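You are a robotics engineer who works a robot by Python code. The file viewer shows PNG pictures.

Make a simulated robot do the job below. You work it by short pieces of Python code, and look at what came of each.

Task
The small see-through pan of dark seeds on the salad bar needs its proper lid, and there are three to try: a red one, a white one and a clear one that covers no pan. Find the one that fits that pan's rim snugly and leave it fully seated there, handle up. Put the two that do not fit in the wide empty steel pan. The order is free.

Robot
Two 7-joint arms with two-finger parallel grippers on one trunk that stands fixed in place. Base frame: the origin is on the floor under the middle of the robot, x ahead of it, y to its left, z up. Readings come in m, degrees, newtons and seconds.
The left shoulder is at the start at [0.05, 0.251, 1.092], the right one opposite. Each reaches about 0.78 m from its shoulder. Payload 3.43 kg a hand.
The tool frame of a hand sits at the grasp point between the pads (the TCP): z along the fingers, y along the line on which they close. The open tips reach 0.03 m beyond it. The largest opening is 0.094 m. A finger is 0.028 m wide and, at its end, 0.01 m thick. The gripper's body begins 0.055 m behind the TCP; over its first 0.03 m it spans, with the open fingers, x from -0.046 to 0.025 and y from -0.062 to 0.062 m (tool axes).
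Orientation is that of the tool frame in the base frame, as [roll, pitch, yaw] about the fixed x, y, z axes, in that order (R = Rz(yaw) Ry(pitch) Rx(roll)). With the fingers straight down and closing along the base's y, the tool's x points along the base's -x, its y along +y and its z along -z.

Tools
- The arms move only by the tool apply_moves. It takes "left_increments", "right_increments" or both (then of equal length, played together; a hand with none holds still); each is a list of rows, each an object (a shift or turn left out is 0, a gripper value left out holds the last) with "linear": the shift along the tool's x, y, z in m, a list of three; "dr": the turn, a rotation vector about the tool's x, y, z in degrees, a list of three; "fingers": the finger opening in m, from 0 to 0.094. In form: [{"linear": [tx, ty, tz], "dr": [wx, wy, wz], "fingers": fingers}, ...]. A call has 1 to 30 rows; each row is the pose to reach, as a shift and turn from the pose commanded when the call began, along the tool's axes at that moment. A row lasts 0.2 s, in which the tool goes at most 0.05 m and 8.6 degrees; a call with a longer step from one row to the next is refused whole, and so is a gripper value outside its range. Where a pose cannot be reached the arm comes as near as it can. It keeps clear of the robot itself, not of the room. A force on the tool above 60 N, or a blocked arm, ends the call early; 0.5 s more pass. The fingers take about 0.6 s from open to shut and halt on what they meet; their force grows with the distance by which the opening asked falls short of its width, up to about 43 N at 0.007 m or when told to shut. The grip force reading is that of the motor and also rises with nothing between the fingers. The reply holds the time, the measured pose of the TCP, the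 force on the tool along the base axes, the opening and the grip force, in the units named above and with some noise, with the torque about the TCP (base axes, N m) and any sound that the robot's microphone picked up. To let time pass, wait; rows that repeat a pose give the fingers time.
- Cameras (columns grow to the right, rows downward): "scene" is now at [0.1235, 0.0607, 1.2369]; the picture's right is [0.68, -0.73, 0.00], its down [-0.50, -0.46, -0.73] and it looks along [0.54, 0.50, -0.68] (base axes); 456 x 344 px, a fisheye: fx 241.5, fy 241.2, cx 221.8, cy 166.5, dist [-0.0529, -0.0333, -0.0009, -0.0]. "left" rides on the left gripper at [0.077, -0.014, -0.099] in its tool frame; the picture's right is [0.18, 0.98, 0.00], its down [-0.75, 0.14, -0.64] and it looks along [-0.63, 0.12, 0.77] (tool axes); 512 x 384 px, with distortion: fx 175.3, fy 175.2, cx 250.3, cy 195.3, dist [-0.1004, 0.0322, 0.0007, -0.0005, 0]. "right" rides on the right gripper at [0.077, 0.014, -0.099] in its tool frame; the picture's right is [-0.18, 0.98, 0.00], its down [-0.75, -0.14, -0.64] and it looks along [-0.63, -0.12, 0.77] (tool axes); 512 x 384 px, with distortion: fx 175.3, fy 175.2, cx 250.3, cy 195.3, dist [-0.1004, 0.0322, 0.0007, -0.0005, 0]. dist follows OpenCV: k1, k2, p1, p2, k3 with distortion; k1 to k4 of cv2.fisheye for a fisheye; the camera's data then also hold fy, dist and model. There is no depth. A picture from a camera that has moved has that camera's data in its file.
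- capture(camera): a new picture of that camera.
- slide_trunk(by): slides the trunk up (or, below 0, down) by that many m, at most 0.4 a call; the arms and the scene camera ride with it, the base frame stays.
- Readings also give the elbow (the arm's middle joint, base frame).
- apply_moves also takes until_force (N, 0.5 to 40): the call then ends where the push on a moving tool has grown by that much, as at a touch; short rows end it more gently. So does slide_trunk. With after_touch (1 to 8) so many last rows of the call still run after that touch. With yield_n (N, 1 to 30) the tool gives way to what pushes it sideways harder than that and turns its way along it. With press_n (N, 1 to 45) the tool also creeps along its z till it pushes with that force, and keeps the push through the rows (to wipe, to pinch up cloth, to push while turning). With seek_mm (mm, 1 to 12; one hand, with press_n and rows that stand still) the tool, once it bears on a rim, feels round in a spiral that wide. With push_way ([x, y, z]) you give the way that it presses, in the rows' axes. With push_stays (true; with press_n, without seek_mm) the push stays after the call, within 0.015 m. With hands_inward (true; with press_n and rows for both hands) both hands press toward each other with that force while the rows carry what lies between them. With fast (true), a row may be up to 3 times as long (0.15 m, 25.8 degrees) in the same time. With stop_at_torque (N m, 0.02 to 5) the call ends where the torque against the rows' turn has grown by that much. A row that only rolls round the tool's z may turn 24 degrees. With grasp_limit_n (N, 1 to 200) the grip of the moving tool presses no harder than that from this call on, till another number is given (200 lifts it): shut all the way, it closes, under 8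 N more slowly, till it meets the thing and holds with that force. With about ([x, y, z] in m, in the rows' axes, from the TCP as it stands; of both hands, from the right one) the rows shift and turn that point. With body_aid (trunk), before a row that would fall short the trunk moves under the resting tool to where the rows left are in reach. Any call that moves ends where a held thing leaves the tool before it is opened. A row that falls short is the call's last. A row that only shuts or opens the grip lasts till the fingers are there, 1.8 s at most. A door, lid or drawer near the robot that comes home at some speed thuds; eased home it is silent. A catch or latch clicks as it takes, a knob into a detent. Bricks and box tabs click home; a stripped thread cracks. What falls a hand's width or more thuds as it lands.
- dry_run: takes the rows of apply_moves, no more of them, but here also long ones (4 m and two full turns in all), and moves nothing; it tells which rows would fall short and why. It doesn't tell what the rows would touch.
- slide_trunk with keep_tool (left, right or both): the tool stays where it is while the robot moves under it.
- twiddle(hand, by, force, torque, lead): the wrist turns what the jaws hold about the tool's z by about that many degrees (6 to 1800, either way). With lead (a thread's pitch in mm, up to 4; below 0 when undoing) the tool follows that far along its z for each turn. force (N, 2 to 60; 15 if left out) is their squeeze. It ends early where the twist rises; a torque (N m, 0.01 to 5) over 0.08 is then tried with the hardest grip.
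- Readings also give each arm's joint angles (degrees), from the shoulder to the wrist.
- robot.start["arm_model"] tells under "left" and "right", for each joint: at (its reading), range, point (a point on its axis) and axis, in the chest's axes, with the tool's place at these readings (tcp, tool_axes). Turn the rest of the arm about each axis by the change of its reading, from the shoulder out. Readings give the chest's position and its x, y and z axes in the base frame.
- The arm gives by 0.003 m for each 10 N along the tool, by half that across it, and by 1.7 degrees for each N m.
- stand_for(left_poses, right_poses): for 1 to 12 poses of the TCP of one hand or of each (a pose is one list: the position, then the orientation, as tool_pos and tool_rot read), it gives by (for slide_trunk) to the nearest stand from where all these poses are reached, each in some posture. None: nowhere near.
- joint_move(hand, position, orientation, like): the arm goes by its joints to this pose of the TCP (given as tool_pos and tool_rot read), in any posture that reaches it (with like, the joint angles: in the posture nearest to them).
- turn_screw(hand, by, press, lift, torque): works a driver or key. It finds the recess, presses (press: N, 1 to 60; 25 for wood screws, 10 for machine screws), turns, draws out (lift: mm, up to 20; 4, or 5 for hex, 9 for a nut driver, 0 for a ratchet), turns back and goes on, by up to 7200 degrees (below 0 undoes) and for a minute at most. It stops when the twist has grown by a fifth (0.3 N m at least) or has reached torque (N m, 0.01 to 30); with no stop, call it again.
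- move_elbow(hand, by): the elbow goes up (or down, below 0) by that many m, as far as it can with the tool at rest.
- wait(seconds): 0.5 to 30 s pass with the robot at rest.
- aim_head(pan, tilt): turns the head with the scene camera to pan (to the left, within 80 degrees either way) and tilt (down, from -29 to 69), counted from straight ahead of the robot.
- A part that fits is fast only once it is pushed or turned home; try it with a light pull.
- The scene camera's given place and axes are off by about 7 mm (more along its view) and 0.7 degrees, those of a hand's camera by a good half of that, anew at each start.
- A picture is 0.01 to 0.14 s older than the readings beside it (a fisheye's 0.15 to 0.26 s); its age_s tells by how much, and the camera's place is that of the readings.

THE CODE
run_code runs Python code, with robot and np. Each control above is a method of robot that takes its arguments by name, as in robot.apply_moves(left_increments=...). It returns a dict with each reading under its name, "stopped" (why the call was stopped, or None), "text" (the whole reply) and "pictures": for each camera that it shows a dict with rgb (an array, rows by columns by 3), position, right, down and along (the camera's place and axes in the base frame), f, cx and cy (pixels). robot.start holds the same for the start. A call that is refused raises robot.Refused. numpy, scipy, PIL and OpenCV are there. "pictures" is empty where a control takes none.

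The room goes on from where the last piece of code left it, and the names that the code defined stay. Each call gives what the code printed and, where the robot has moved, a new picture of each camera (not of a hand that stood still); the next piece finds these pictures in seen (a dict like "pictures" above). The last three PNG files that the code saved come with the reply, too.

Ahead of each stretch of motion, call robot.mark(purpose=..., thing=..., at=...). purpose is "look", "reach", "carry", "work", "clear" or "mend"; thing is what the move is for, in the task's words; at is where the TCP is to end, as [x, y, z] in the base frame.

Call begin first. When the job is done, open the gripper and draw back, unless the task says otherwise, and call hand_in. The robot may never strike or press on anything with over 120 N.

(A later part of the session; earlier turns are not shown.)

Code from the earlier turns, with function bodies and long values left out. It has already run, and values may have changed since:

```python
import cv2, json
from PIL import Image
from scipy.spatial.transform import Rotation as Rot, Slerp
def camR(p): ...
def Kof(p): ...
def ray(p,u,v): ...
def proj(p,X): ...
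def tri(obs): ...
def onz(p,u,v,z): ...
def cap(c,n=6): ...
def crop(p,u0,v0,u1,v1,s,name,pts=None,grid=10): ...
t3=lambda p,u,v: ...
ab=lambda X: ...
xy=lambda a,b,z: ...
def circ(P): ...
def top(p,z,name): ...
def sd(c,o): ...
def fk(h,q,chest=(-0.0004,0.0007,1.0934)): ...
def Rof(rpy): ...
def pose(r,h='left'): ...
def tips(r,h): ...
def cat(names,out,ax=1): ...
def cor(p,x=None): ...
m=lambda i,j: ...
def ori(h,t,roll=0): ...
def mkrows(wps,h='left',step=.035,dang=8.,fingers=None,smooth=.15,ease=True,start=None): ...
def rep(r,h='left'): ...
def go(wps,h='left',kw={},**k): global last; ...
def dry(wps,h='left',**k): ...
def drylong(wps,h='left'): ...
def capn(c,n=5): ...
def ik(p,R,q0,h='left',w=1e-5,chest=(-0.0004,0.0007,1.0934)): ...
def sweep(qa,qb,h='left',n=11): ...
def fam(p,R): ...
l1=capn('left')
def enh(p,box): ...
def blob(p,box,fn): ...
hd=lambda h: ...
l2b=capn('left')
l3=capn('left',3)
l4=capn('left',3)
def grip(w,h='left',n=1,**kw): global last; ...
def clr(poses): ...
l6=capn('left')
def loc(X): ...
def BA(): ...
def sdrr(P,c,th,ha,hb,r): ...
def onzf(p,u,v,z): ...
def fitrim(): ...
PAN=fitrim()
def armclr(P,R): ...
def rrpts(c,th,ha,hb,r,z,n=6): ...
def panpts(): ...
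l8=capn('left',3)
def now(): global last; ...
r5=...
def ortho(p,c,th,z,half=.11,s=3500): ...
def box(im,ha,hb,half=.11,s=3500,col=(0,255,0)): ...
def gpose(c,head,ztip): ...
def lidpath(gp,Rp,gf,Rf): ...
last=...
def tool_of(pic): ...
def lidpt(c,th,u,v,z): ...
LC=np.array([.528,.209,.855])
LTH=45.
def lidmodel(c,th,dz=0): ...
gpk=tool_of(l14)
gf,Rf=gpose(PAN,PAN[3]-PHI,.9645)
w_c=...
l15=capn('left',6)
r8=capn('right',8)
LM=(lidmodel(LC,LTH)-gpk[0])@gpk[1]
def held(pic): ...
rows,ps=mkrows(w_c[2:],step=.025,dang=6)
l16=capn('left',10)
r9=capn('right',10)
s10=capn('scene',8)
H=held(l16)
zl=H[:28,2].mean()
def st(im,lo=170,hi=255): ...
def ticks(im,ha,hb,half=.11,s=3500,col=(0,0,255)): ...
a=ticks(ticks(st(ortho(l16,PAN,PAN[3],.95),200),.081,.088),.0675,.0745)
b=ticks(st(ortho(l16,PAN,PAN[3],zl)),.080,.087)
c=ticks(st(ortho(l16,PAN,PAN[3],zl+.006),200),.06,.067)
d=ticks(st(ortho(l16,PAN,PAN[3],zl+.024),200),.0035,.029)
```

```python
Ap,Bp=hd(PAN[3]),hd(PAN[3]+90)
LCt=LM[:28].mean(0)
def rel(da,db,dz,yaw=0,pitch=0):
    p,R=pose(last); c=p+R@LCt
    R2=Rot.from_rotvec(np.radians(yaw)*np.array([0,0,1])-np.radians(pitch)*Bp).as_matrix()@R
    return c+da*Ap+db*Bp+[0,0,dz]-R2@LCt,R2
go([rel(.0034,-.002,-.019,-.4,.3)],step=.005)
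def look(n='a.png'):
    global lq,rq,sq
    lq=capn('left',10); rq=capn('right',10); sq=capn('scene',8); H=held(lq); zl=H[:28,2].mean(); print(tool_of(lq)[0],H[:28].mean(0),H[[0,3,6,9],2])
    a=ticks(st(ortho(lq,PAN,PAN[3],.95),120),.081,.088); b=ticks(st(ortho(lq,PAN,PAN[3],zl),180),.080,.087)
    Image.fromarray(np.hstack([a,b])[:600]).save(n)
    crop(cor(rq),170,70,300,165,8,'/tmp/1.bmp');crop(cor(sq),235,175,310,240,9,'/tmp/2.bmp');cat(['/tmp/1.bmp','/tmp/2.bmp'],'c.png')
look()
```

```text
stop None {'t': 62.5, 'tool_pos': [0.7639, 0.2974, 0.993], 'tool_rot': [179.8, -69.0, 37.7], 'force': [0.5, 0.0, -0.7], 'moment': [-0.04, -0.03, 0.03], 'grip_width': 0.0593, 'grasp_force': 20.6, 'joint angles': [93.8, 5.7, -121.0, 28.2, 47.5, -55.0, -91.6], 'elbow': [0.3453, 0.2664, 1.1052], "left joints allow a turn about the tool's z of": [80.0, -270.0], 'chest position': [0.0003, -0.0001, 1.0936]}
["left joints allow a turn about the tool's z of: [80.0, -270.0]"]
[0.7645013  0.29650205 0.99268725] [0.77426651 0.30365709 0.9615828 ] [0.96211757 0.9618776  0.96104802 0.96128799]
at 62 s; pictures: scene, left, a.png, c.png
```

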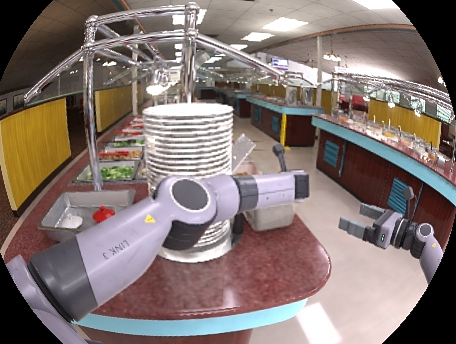

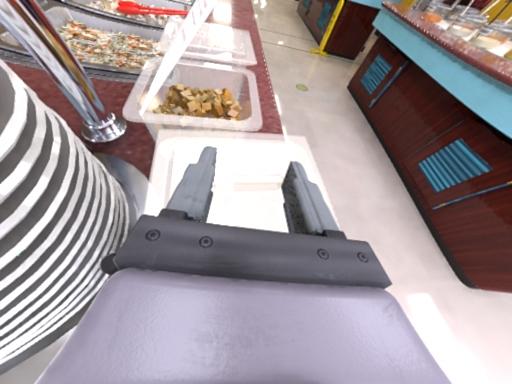

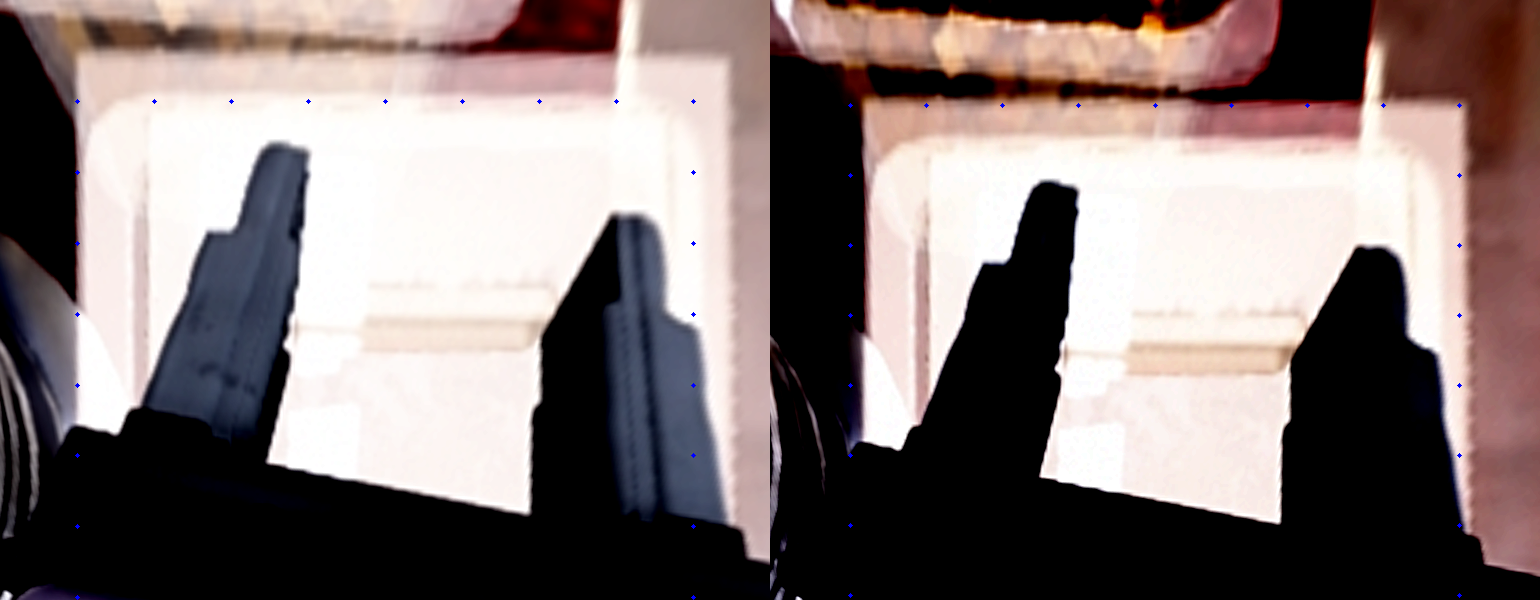

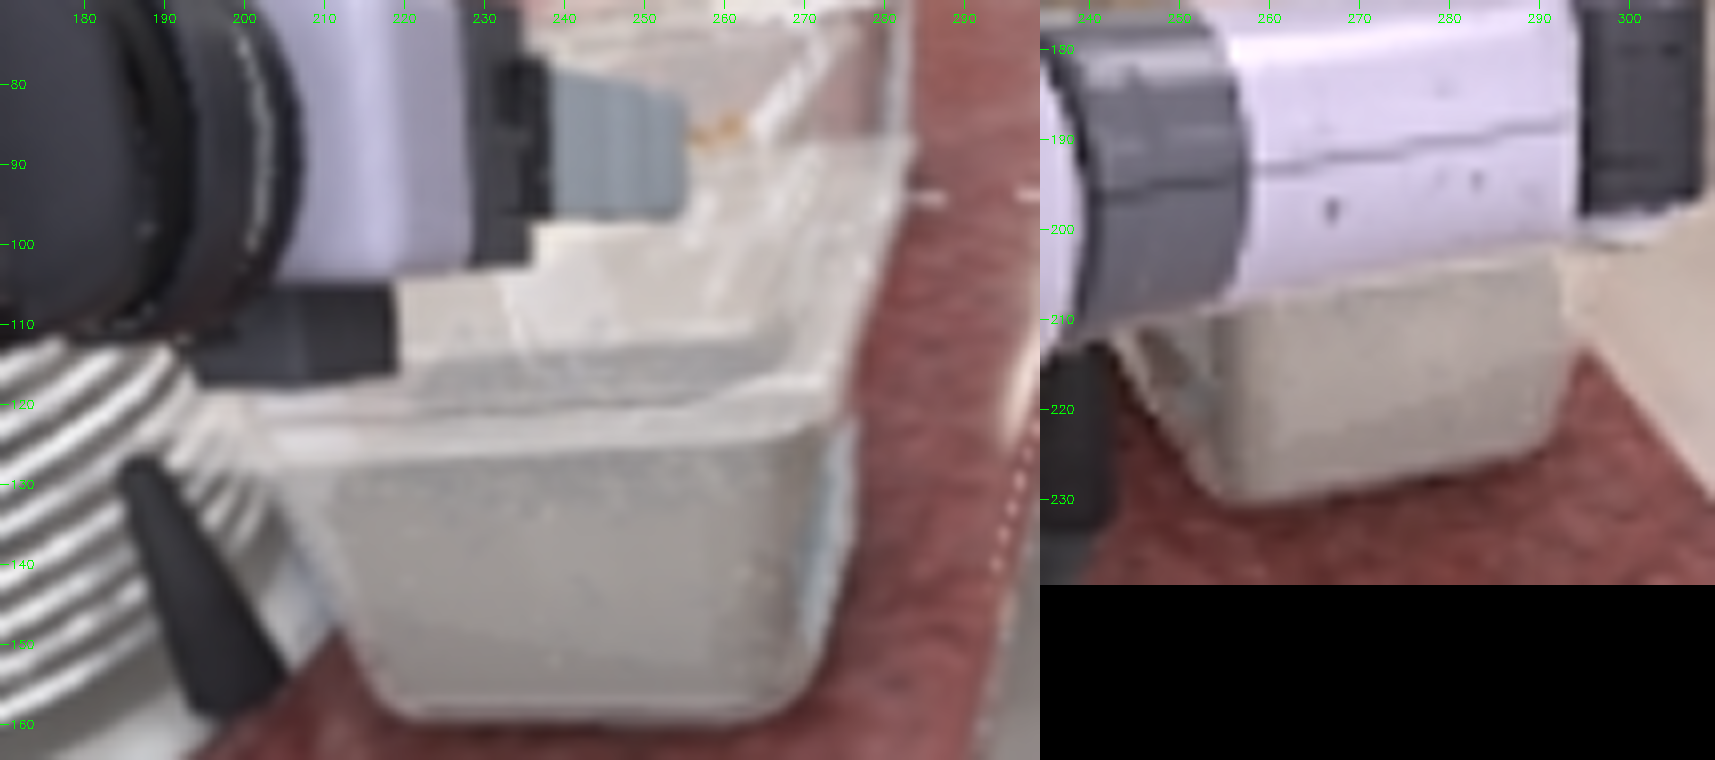

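```python
go([rel(-.001,0,-.003,-.6),rel(-.001,0,-.016,-.6)],step=.0015,kw=dict(until_force=3))
look()
```

```text
stop stopped in row 8 (left hand): the force on the tool changed by as much as was asked; the commanded pose now lies on the row's line, as far along as the tool got {'t': 64.5, 'tool_pos': [0.7624, 0.2973, 0.9875], 'tool_rot': [180.0, -69.6, 36.6], 'force': [0.4, 0.1, 0.0], 'moment': [0.07, 0.0, -0.01], 'grip_width': 0.0593, 'grasp_force': 20.7, 'joint angles': [94.1, 7.2, -121.7, 31.7, 45.6, -54.9, -89.2], 'elbow': [0.346, 0.2714, 1.1053], "left joints allow a turn about the tool's z of": [80.0, -280.0], 'chest position': [0.0003, -0.0002, 1.0936]}
["left joints allow a turn about the tool's z of: [80.0, -280.0]", "stopped in row 8 (left hand): the force on the tool changed by as much as was asked; the commanded pose now lies on the row's line, as far along as the tool got"]
[0.76376081 0.29644255 0.98712812] [0.77387129 0.30365467 0.95614741] [0.95582753 0.95564529 0.95646729 0.95664954]
at 64 s; pictures: scene, left, a.png, c.png
```

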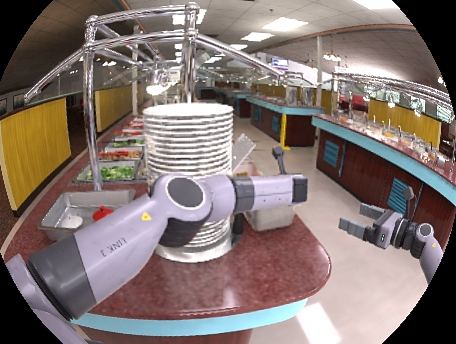

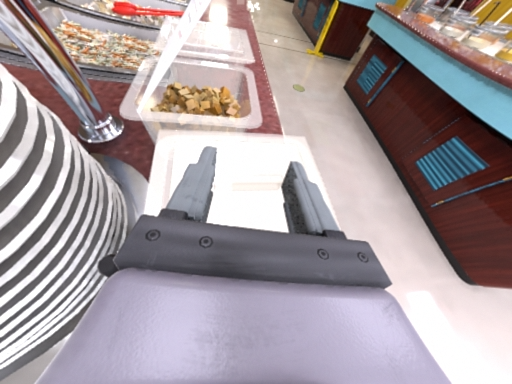

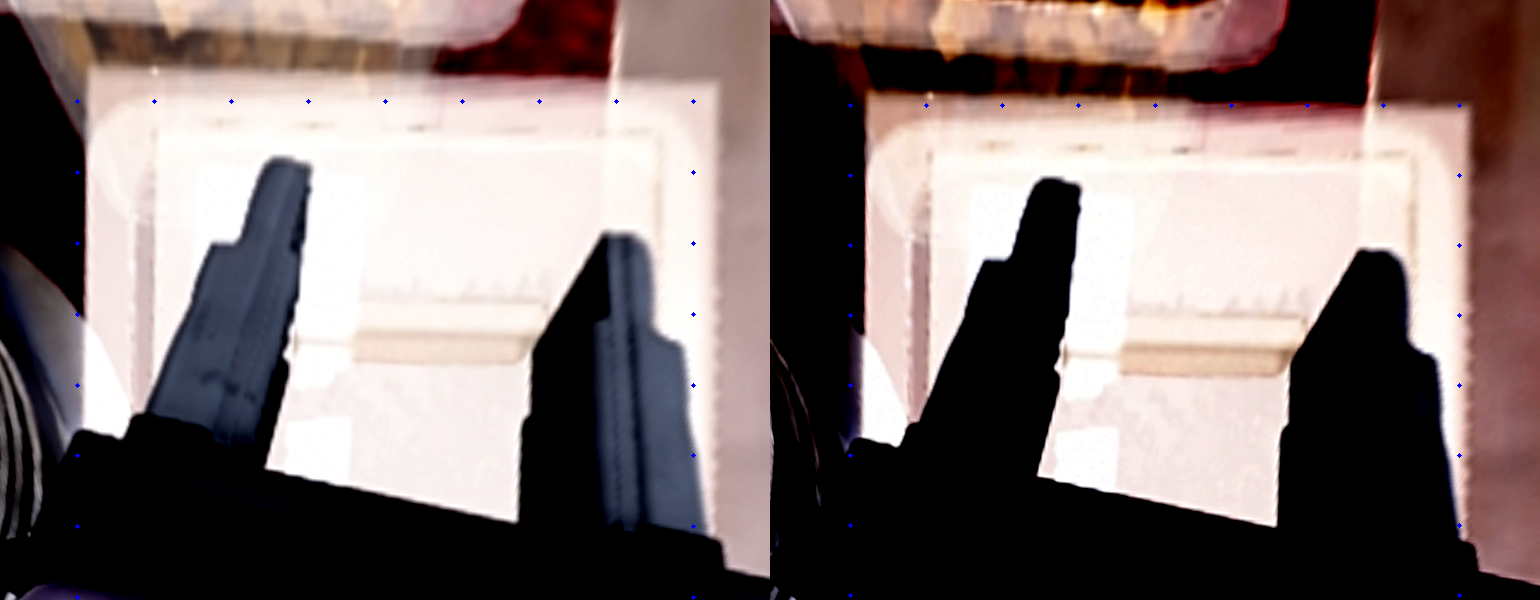

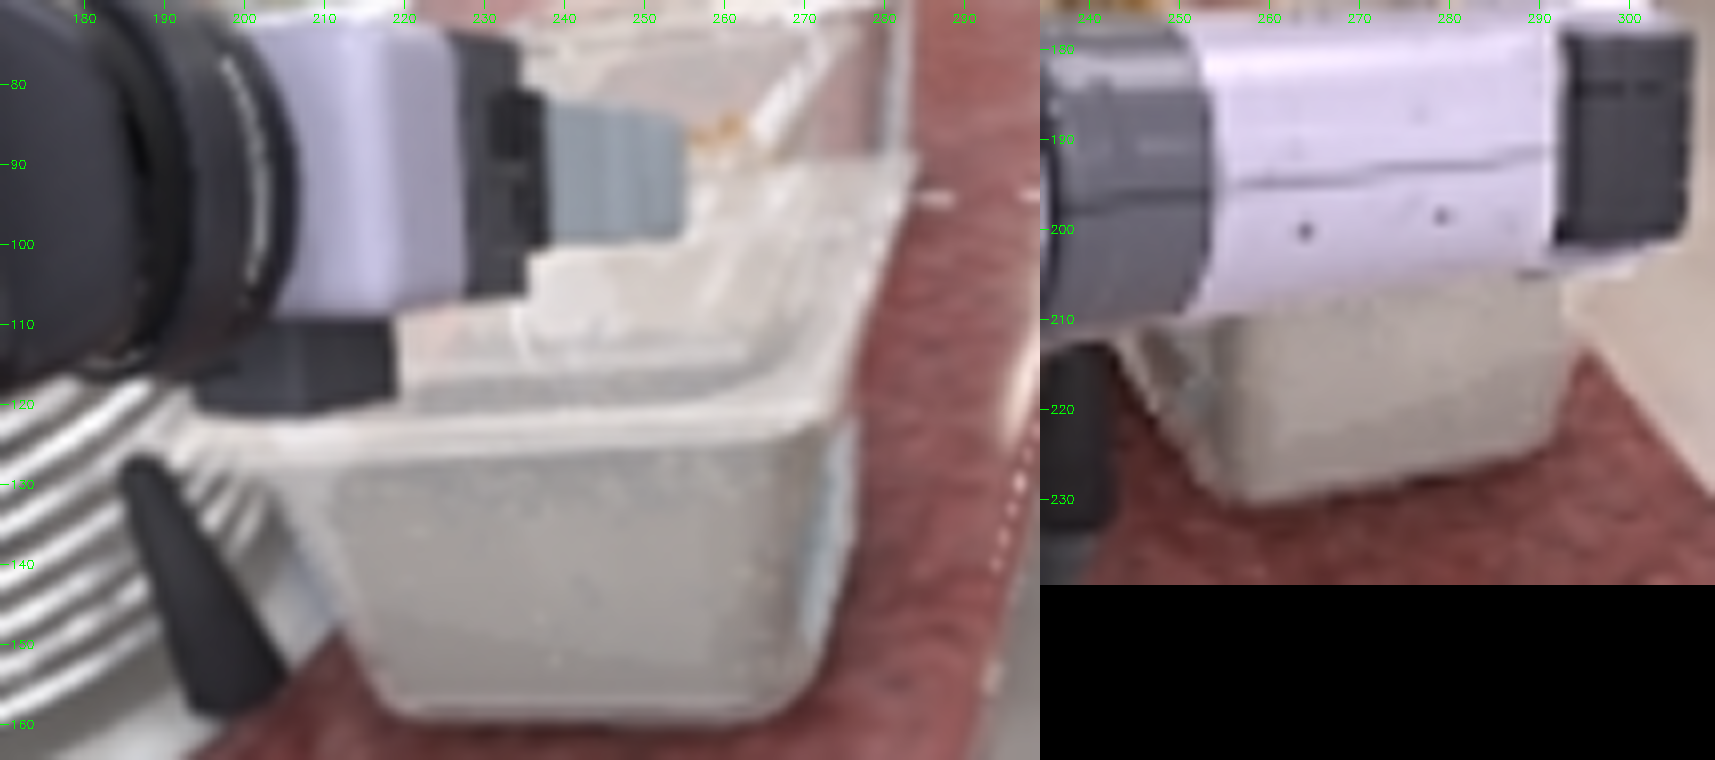

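```python
from scipy.ndimage import map_coordinates
def prof(p,c,th,z,side,rng,ts=np.arange(.045,.11,.0002)):
    n=hd(th+90*side); t=hd(th+90*side+90); ss=np.linspace(*rng,60)
    X=np.r_[c[:2],z]+ts[:,None,None]*n+ss[None,:,None]*t; C=cor(p); uv=proj(C,X.reshape(-1,3))
    v=map_coordinates(p['rgb'][...,1].astype(float),[uv[:,1],uv[:,0]],order=3,mode='nearest').reshape(len(ts),-1).mean(1)
    o=C['position']-np.r_[c[:2],z]
    return ts*1e3,v,(.083-o@n)/o[2]
def plot(items,name,cols=4):
    Wd,Hd=400,240; rows=(len(items)+cols-1)//cols; im=np.full((rows*Hd,cols*Wd,3),255,np.uint8)
    for i,(lab,(t,v,sl)) in enumerate(items):
        x0,y0=i%cols*Wd,i//cols*Hd; X=lambda a:x0+5+(a-t[0])/(t[-1]-t[0])*385
        for g in np.arange(np.ceil(t[0]/5)*5,t[-1],5):
            cv2.line(im,(int(X(g)),y0+20),(int(X(g)),y0+215),(200,200,200),1); cv2.putText(im,'%d'%g,(int(X(g))-8,y0+230),0,.35,(0,0,0),1)
        cv2.polylines(im,[np.c_[X(t),y0+215-(v-v.min())/np.ptp(v)*190].astype(np.int32)],False,(200,0,0),1,cv2.LINE_AA)
        cv2.putText(im,'%s slope %.2f (%d-%d)'%(lab,sl,v.min(),v.max()),(x0+5,y0+14),0,.45,(0,0,0),1)
    Image.fromarray(im).save(name)
c0=np.array([.52894,.20408]); it=[]
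for nm,p in(('l1',l1),('l2b',l2b),('l3',l3),('l4',l4)):
    for s,rg in((0,(0,.05)),(1,(-.03,.03)),(2,(-.04,-.01)),(3,(.0,.04))): it.append((nm+' s%d'%s,prof(p,c0,44.4,.85,s,rg)))
plot(it,'a.png')
it=[('far L',prof(lq,PAN,48.2,.95,0,(.035,.06))),('far R',prof(lq,PAN,48.2,.95,0,(-.055,-.025))),('left',prof(lq,PAN,48.2,.95,1,(-.05,-.025))),('right',prof(lq,PAN,48.2,.95,3,(.035,.055))),
('l8 far',prof(l8,PAN,48.2,.95,0,(-.055,-.025))),('l8 left',prof(l8,PAN,48.2,.95,1,(-.045,-.025))),('l8 right',prof(l8,PAN,48.2,.95,3,(.035,.055))),('l6 near',prof(l6,PAN,48.2,.95,2,(.02,.045))),
('rq near',prof(rq,PAN,48.2,.95,2,(-.02,.05),np.arange(.02,.11,.0002))),('r5 near',prof(r5,PAN,48.2,.95,2,(-.02,.05),np.arange(.02,.11,.0002))),('rq right',prof(rq,PAN,48.2,.95,3,(-.04,.04))),('r5 right',prof(r5,PAN,48.2,.95,3,(-.04,.04)))]
plot(it,'b.png')
crop(enh(r8,(40,195,105,226)),0,150,150,250,10,'c.png')
```

```text
at 64 s; pictures: a.png, b.png, c.png
```

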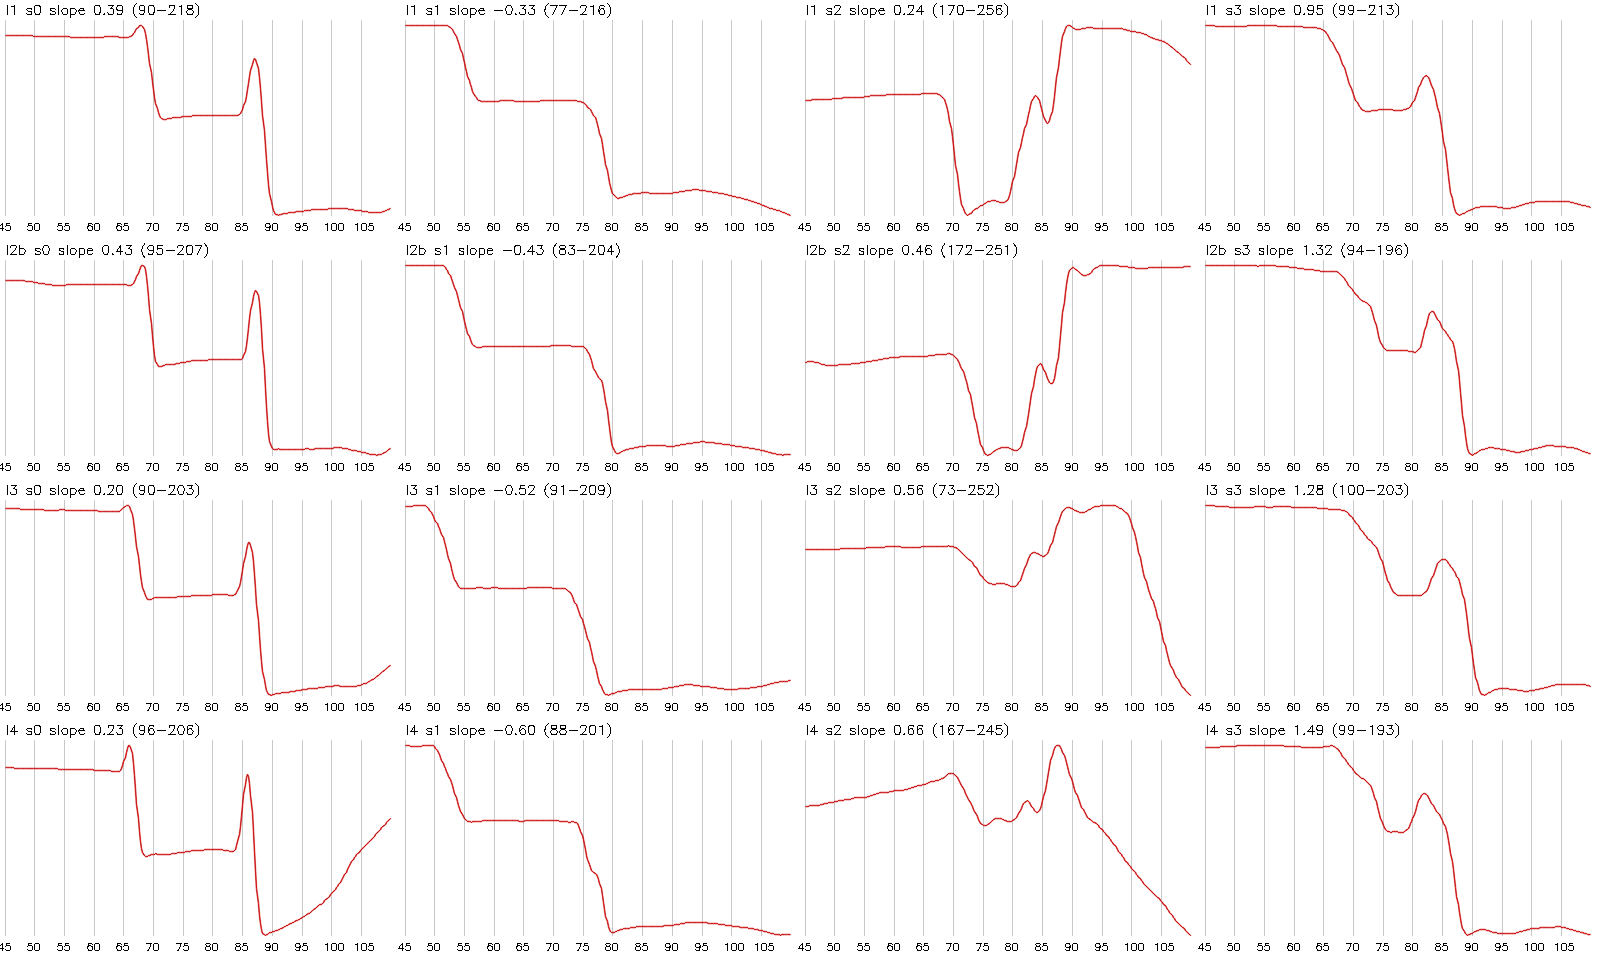

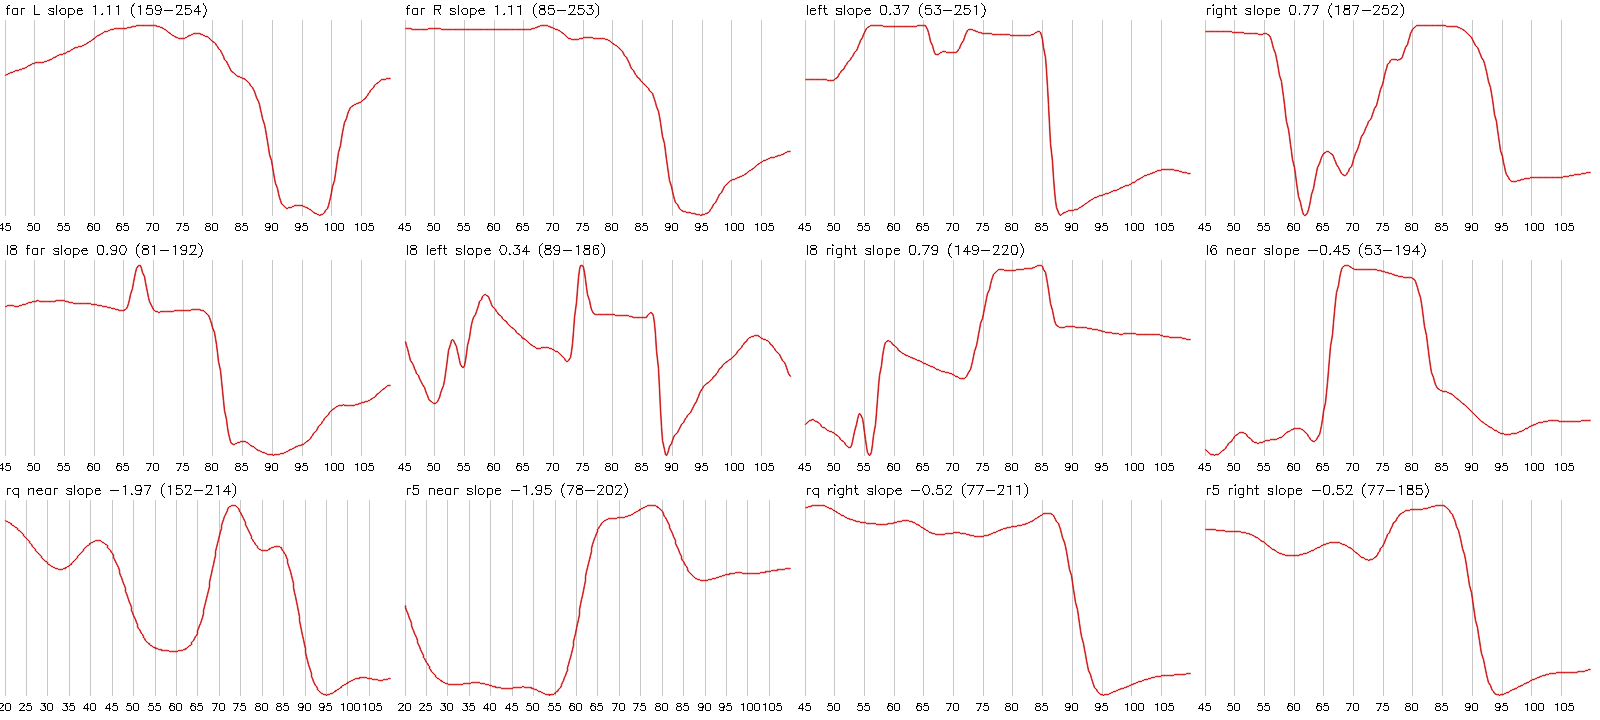

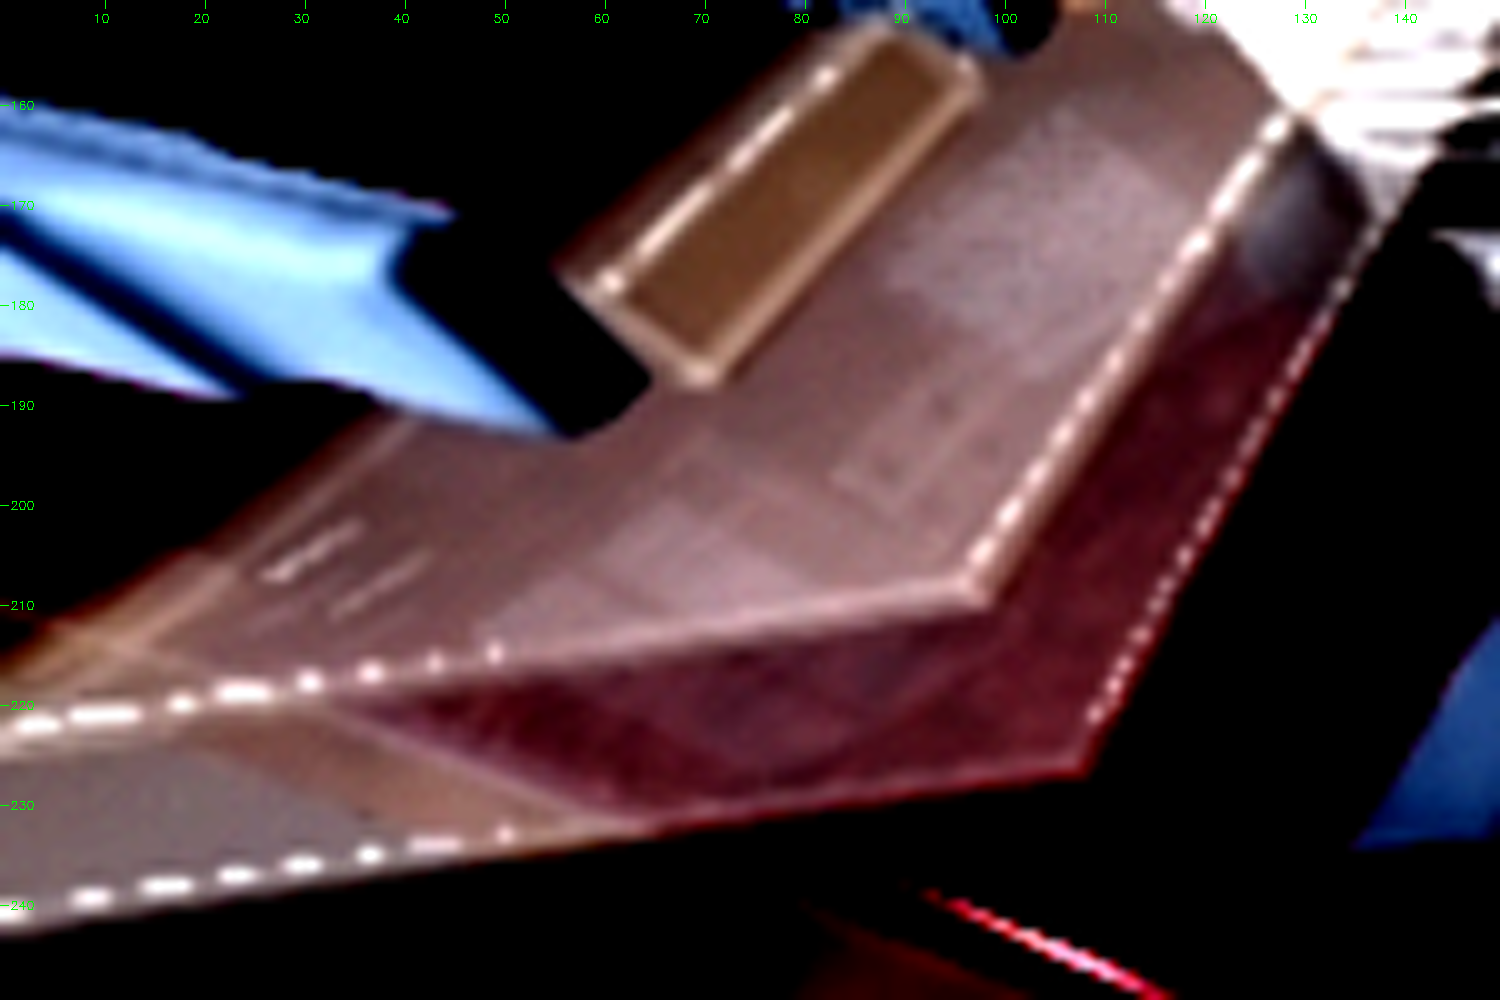

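```python
tgt=rel(-.0026,0,.0008,.2)
robot.mark(purpose='work',thing='clear lid',at=rel(-.0026,0,-.001,.2)[0].tolist())
go([tgt],step=.002)
go([rel(0,0,-.008)],step=.001,kw=dict(until_force=6))
look()
it=[('far L',prof(lq,PAN,48.2,.95,0,(.035,.06))),('far R',prof(lq,PAN,48.2,.95,0,(-.055,-.025))),('left',prof(lq,PAN,48.2,.95,1,(-.05,-.025))),('right',prof(lq,PAN,48.2,.95,3,(.035,.055))),('rq near',prof(rq,PAN,48.2,.95,2,(-.02,.05),np.arange(.02,.11,.0002)))]
plot(it,'b.png')
```

```text
stop None {'t': 65.2, 'tool_pos': [0.7618, 0.2931, 0.9862], 'tool_rot': [179.9, -69.4, 37.0], 'force': [-0.7, 0.0, -1.0], 'moment': [0.02, 0.01, 0.01], 'grip_width': 0.0593, 'grasp_force': 21.2, 'joint angles': [93.9, 6.5, -121.3, 30.9, 46.1, -55.4, -89.7], 'elbow': [0.3479, 0.2699, 1.1047], "left joints allow a turn about the tool's z of": [80.0, -270.0], 'chest position': [0.0003, -0.0001, 1.0936]}
["left joints allow a turn about the tool's z of: [80.0, -270.0]"]
stop stopped in row 8 (left hand): the force on the tool changed by as much as was asked; the commanded pose now lies on the row's line, as far along as the tool got {'t': 67.2, 'tool_pos': [0.7627, 0.2935, 0.9867], 'tool_rot': [-179.9, -69.5, 37.0], 'force': [1.0, -0.5, 0.7], 'moment': [0.07, -0.05, -0.04], 'grip_width': 0.0593, 'grasp_force': 20.3, 'joint angles': [93.9, 6.7, -121.3, 31.2, 45.6, -55.4, -89.3], 'elbow': [0.3482, 0.2709, 1.1051], "left joints allow a turn about the tool's z of": [80.0, -280.0], 'chest position': [0.0001, -0.0003, 1.0935]}
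["left joints allow a turn about the tool's z of: [80.0, -280.0]", "stopped in row 8 (left hand): the force on the tool changed by as much as was asked; the commanded pose now lies on the row's line, as far along as the tool got"]
[0.76224656 0.29237021 0.98658316] [0.77227107 0.29958304 0.95557469] [0.9554539  0.95523547 0.95569549 0.95591392]
at 67 s; pictures: scene, left, a.png, c.png, b.png
```

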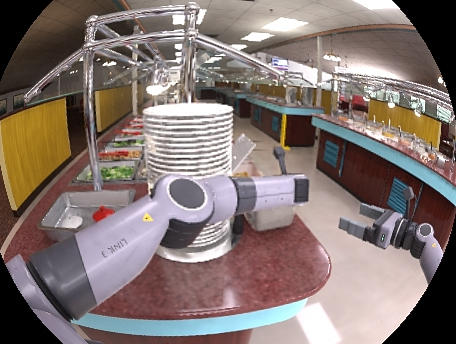

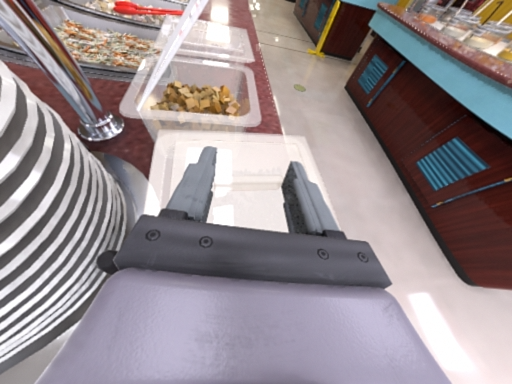

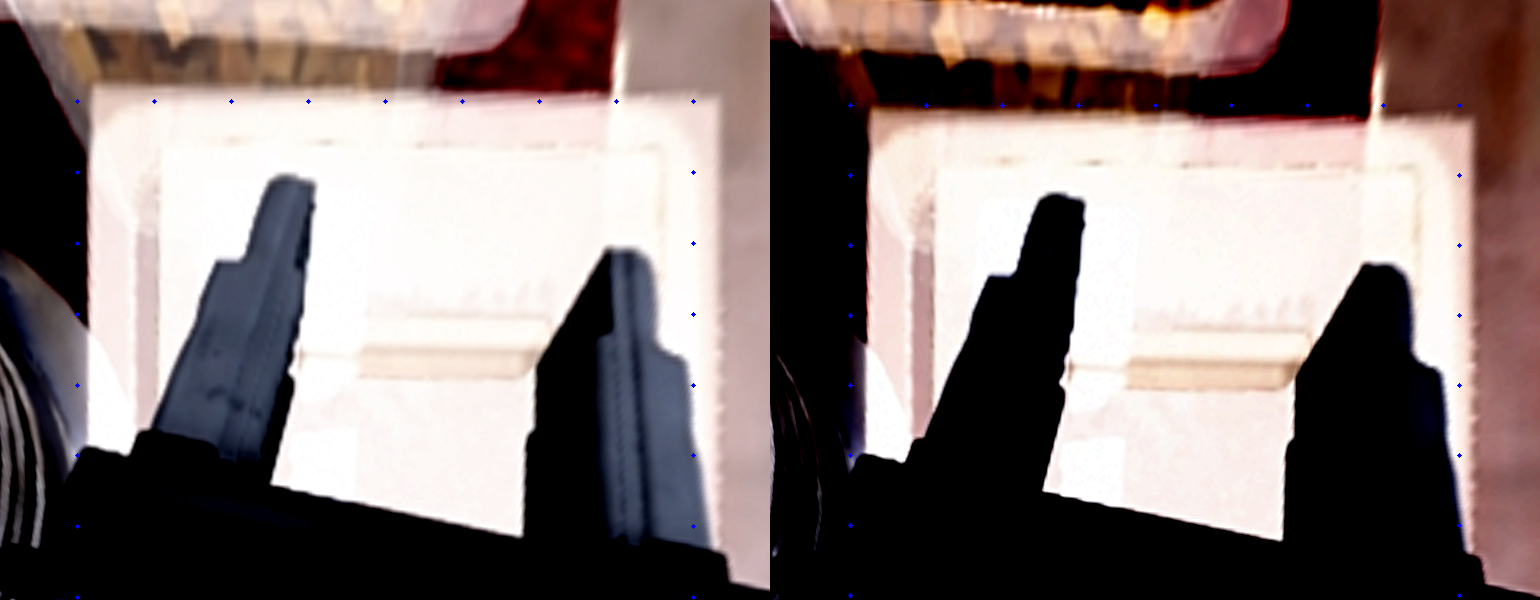

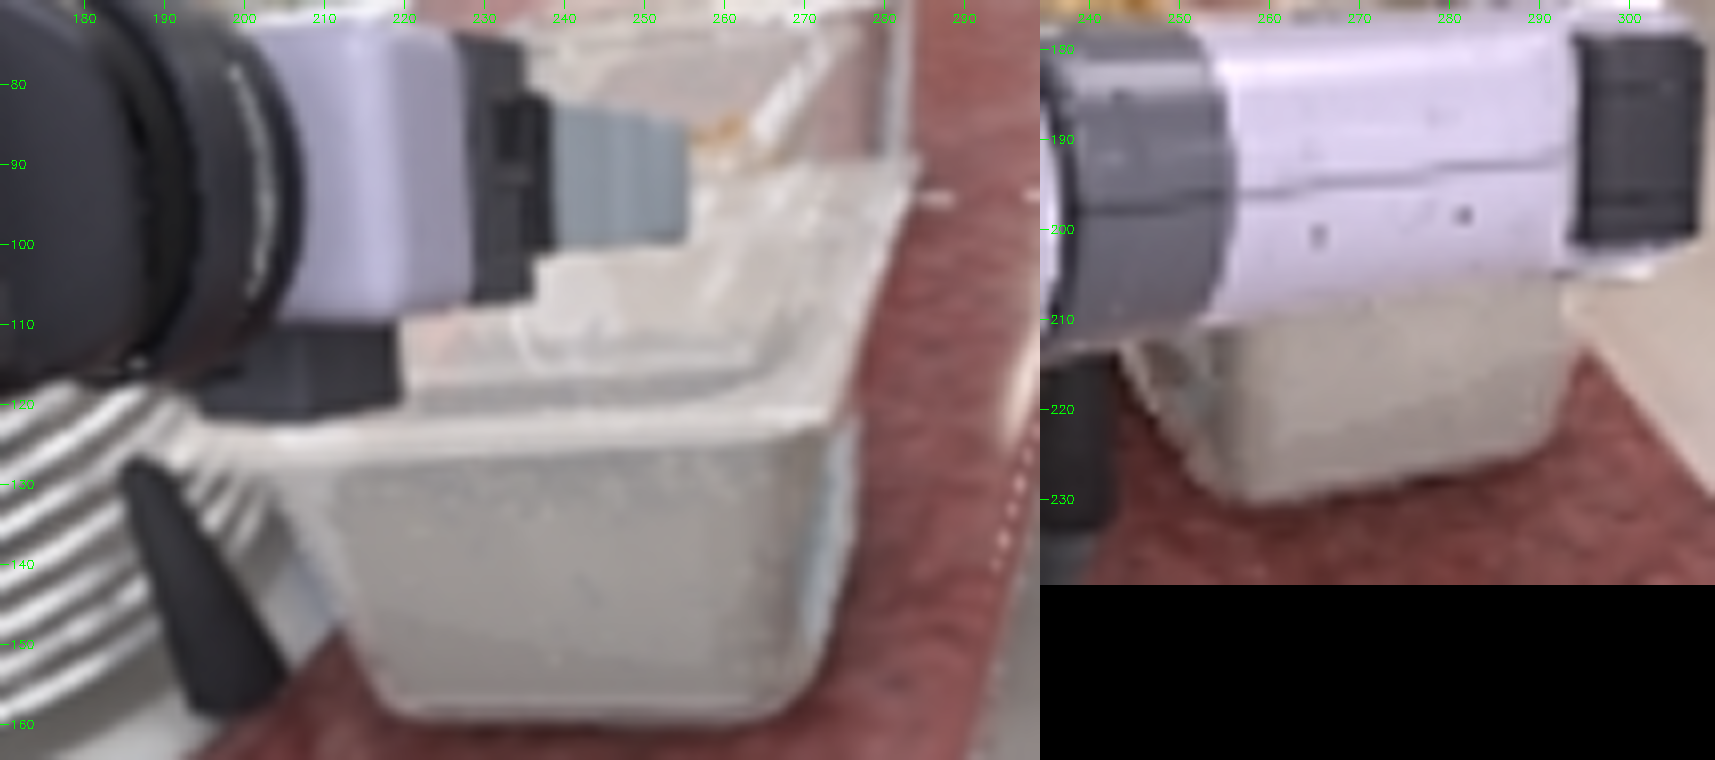

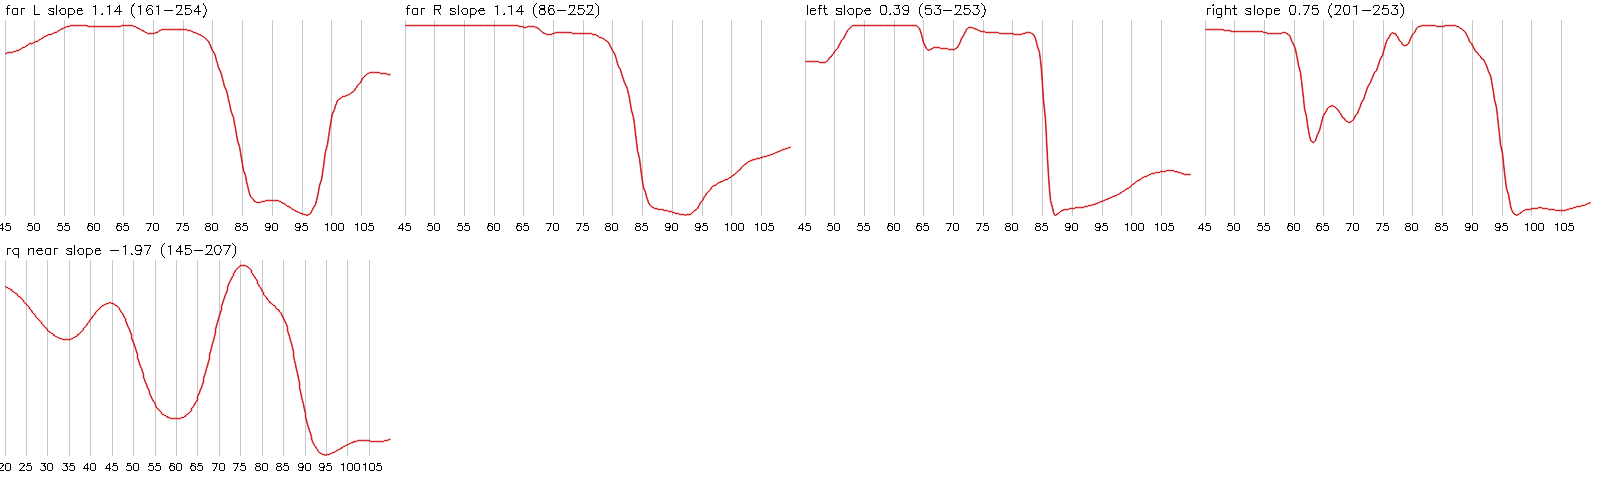

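```python
end=np.array([.64,.21,1.07])
robot.mark(purpose='clear',thing='clear lid',at=end.tolist())
grip(.082)
p,R=pose(last)
go([(p+[-.001,-.001,.018],R),(p+[-.008,-.008,.045],R),(end,ori(28,58))],step=.02,dang=5)
lf=capn('left',10); rf=capn('right',10); sf=capn('scene',10)
a=ticks(ortho(lf,PAN,48.2,.95),.081,.088); Image.fromarray(np.hstack([a,st(a,150,250)])).save('a.png')
crop(cor(rf),175,70,300,170,8,'/tmp/1.bmp');crop(cor(sf),232,165,312,240,10,'/tmp/2.bmp');cat(['/tmp/1.bmp','/tmp/2.bmp'],'b.png')
crop(sf,0,60,400,344,4,'c.png',grid=0)
```

```text
stop None {'t': 68.0, 'tool_pos': [0.7607, 0.2941, 0.9861], 'tool_rot': [-179.8, -69.5, 36.9], 'force': [-0.1, 0.6, -0.4], 'mean force': [-0.03, 0.25, 1.27], 'moment': [0.06, 0.01, 0.0], 'grip_width': 0.0821, 'grasp_force': 0.0, 'joint angles': [93.8, 6.7, -121.3, 31.3, 45.5, -55.4, -89.2], 'elbow': [0.3493, 0.267, 1.1024], "left joints allow a turn about the tool's z of": [80.0, -280.0], 'chest position': [0.0003, -0.0002, 1.0936]}
["left joints allow a turn about the tool's z of: [80.0, -280.0]"]
stop None {'t': 70.7, 'tool_pos': [0.6396, 0.2095, 1.0703], 'tool_rot': [-179.9, -57.9, 27.8], 'force': [0.5, 0.2, -0.1], 'moment': [-0.01, 0.0, 0.0], 'grip_width': 0.0821, 'grasp_force': 0.0, 'joint angles': [115.6, 22.8, -114.0, 81.9, 56.5, -76.8, -87.6], 'elbow': [0.3073, 0.3499, 1.2085], "left joints allow a turn about the tool's z of": [90.0, -330.0], 'chest position': [0.0004, -0.0002, 1.0929]}
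["left joints allow a turn about the tool's z of: [90.0, -330.0]"]
at 71 s; pictures: scene, left, a.png, b.png, c.png
```

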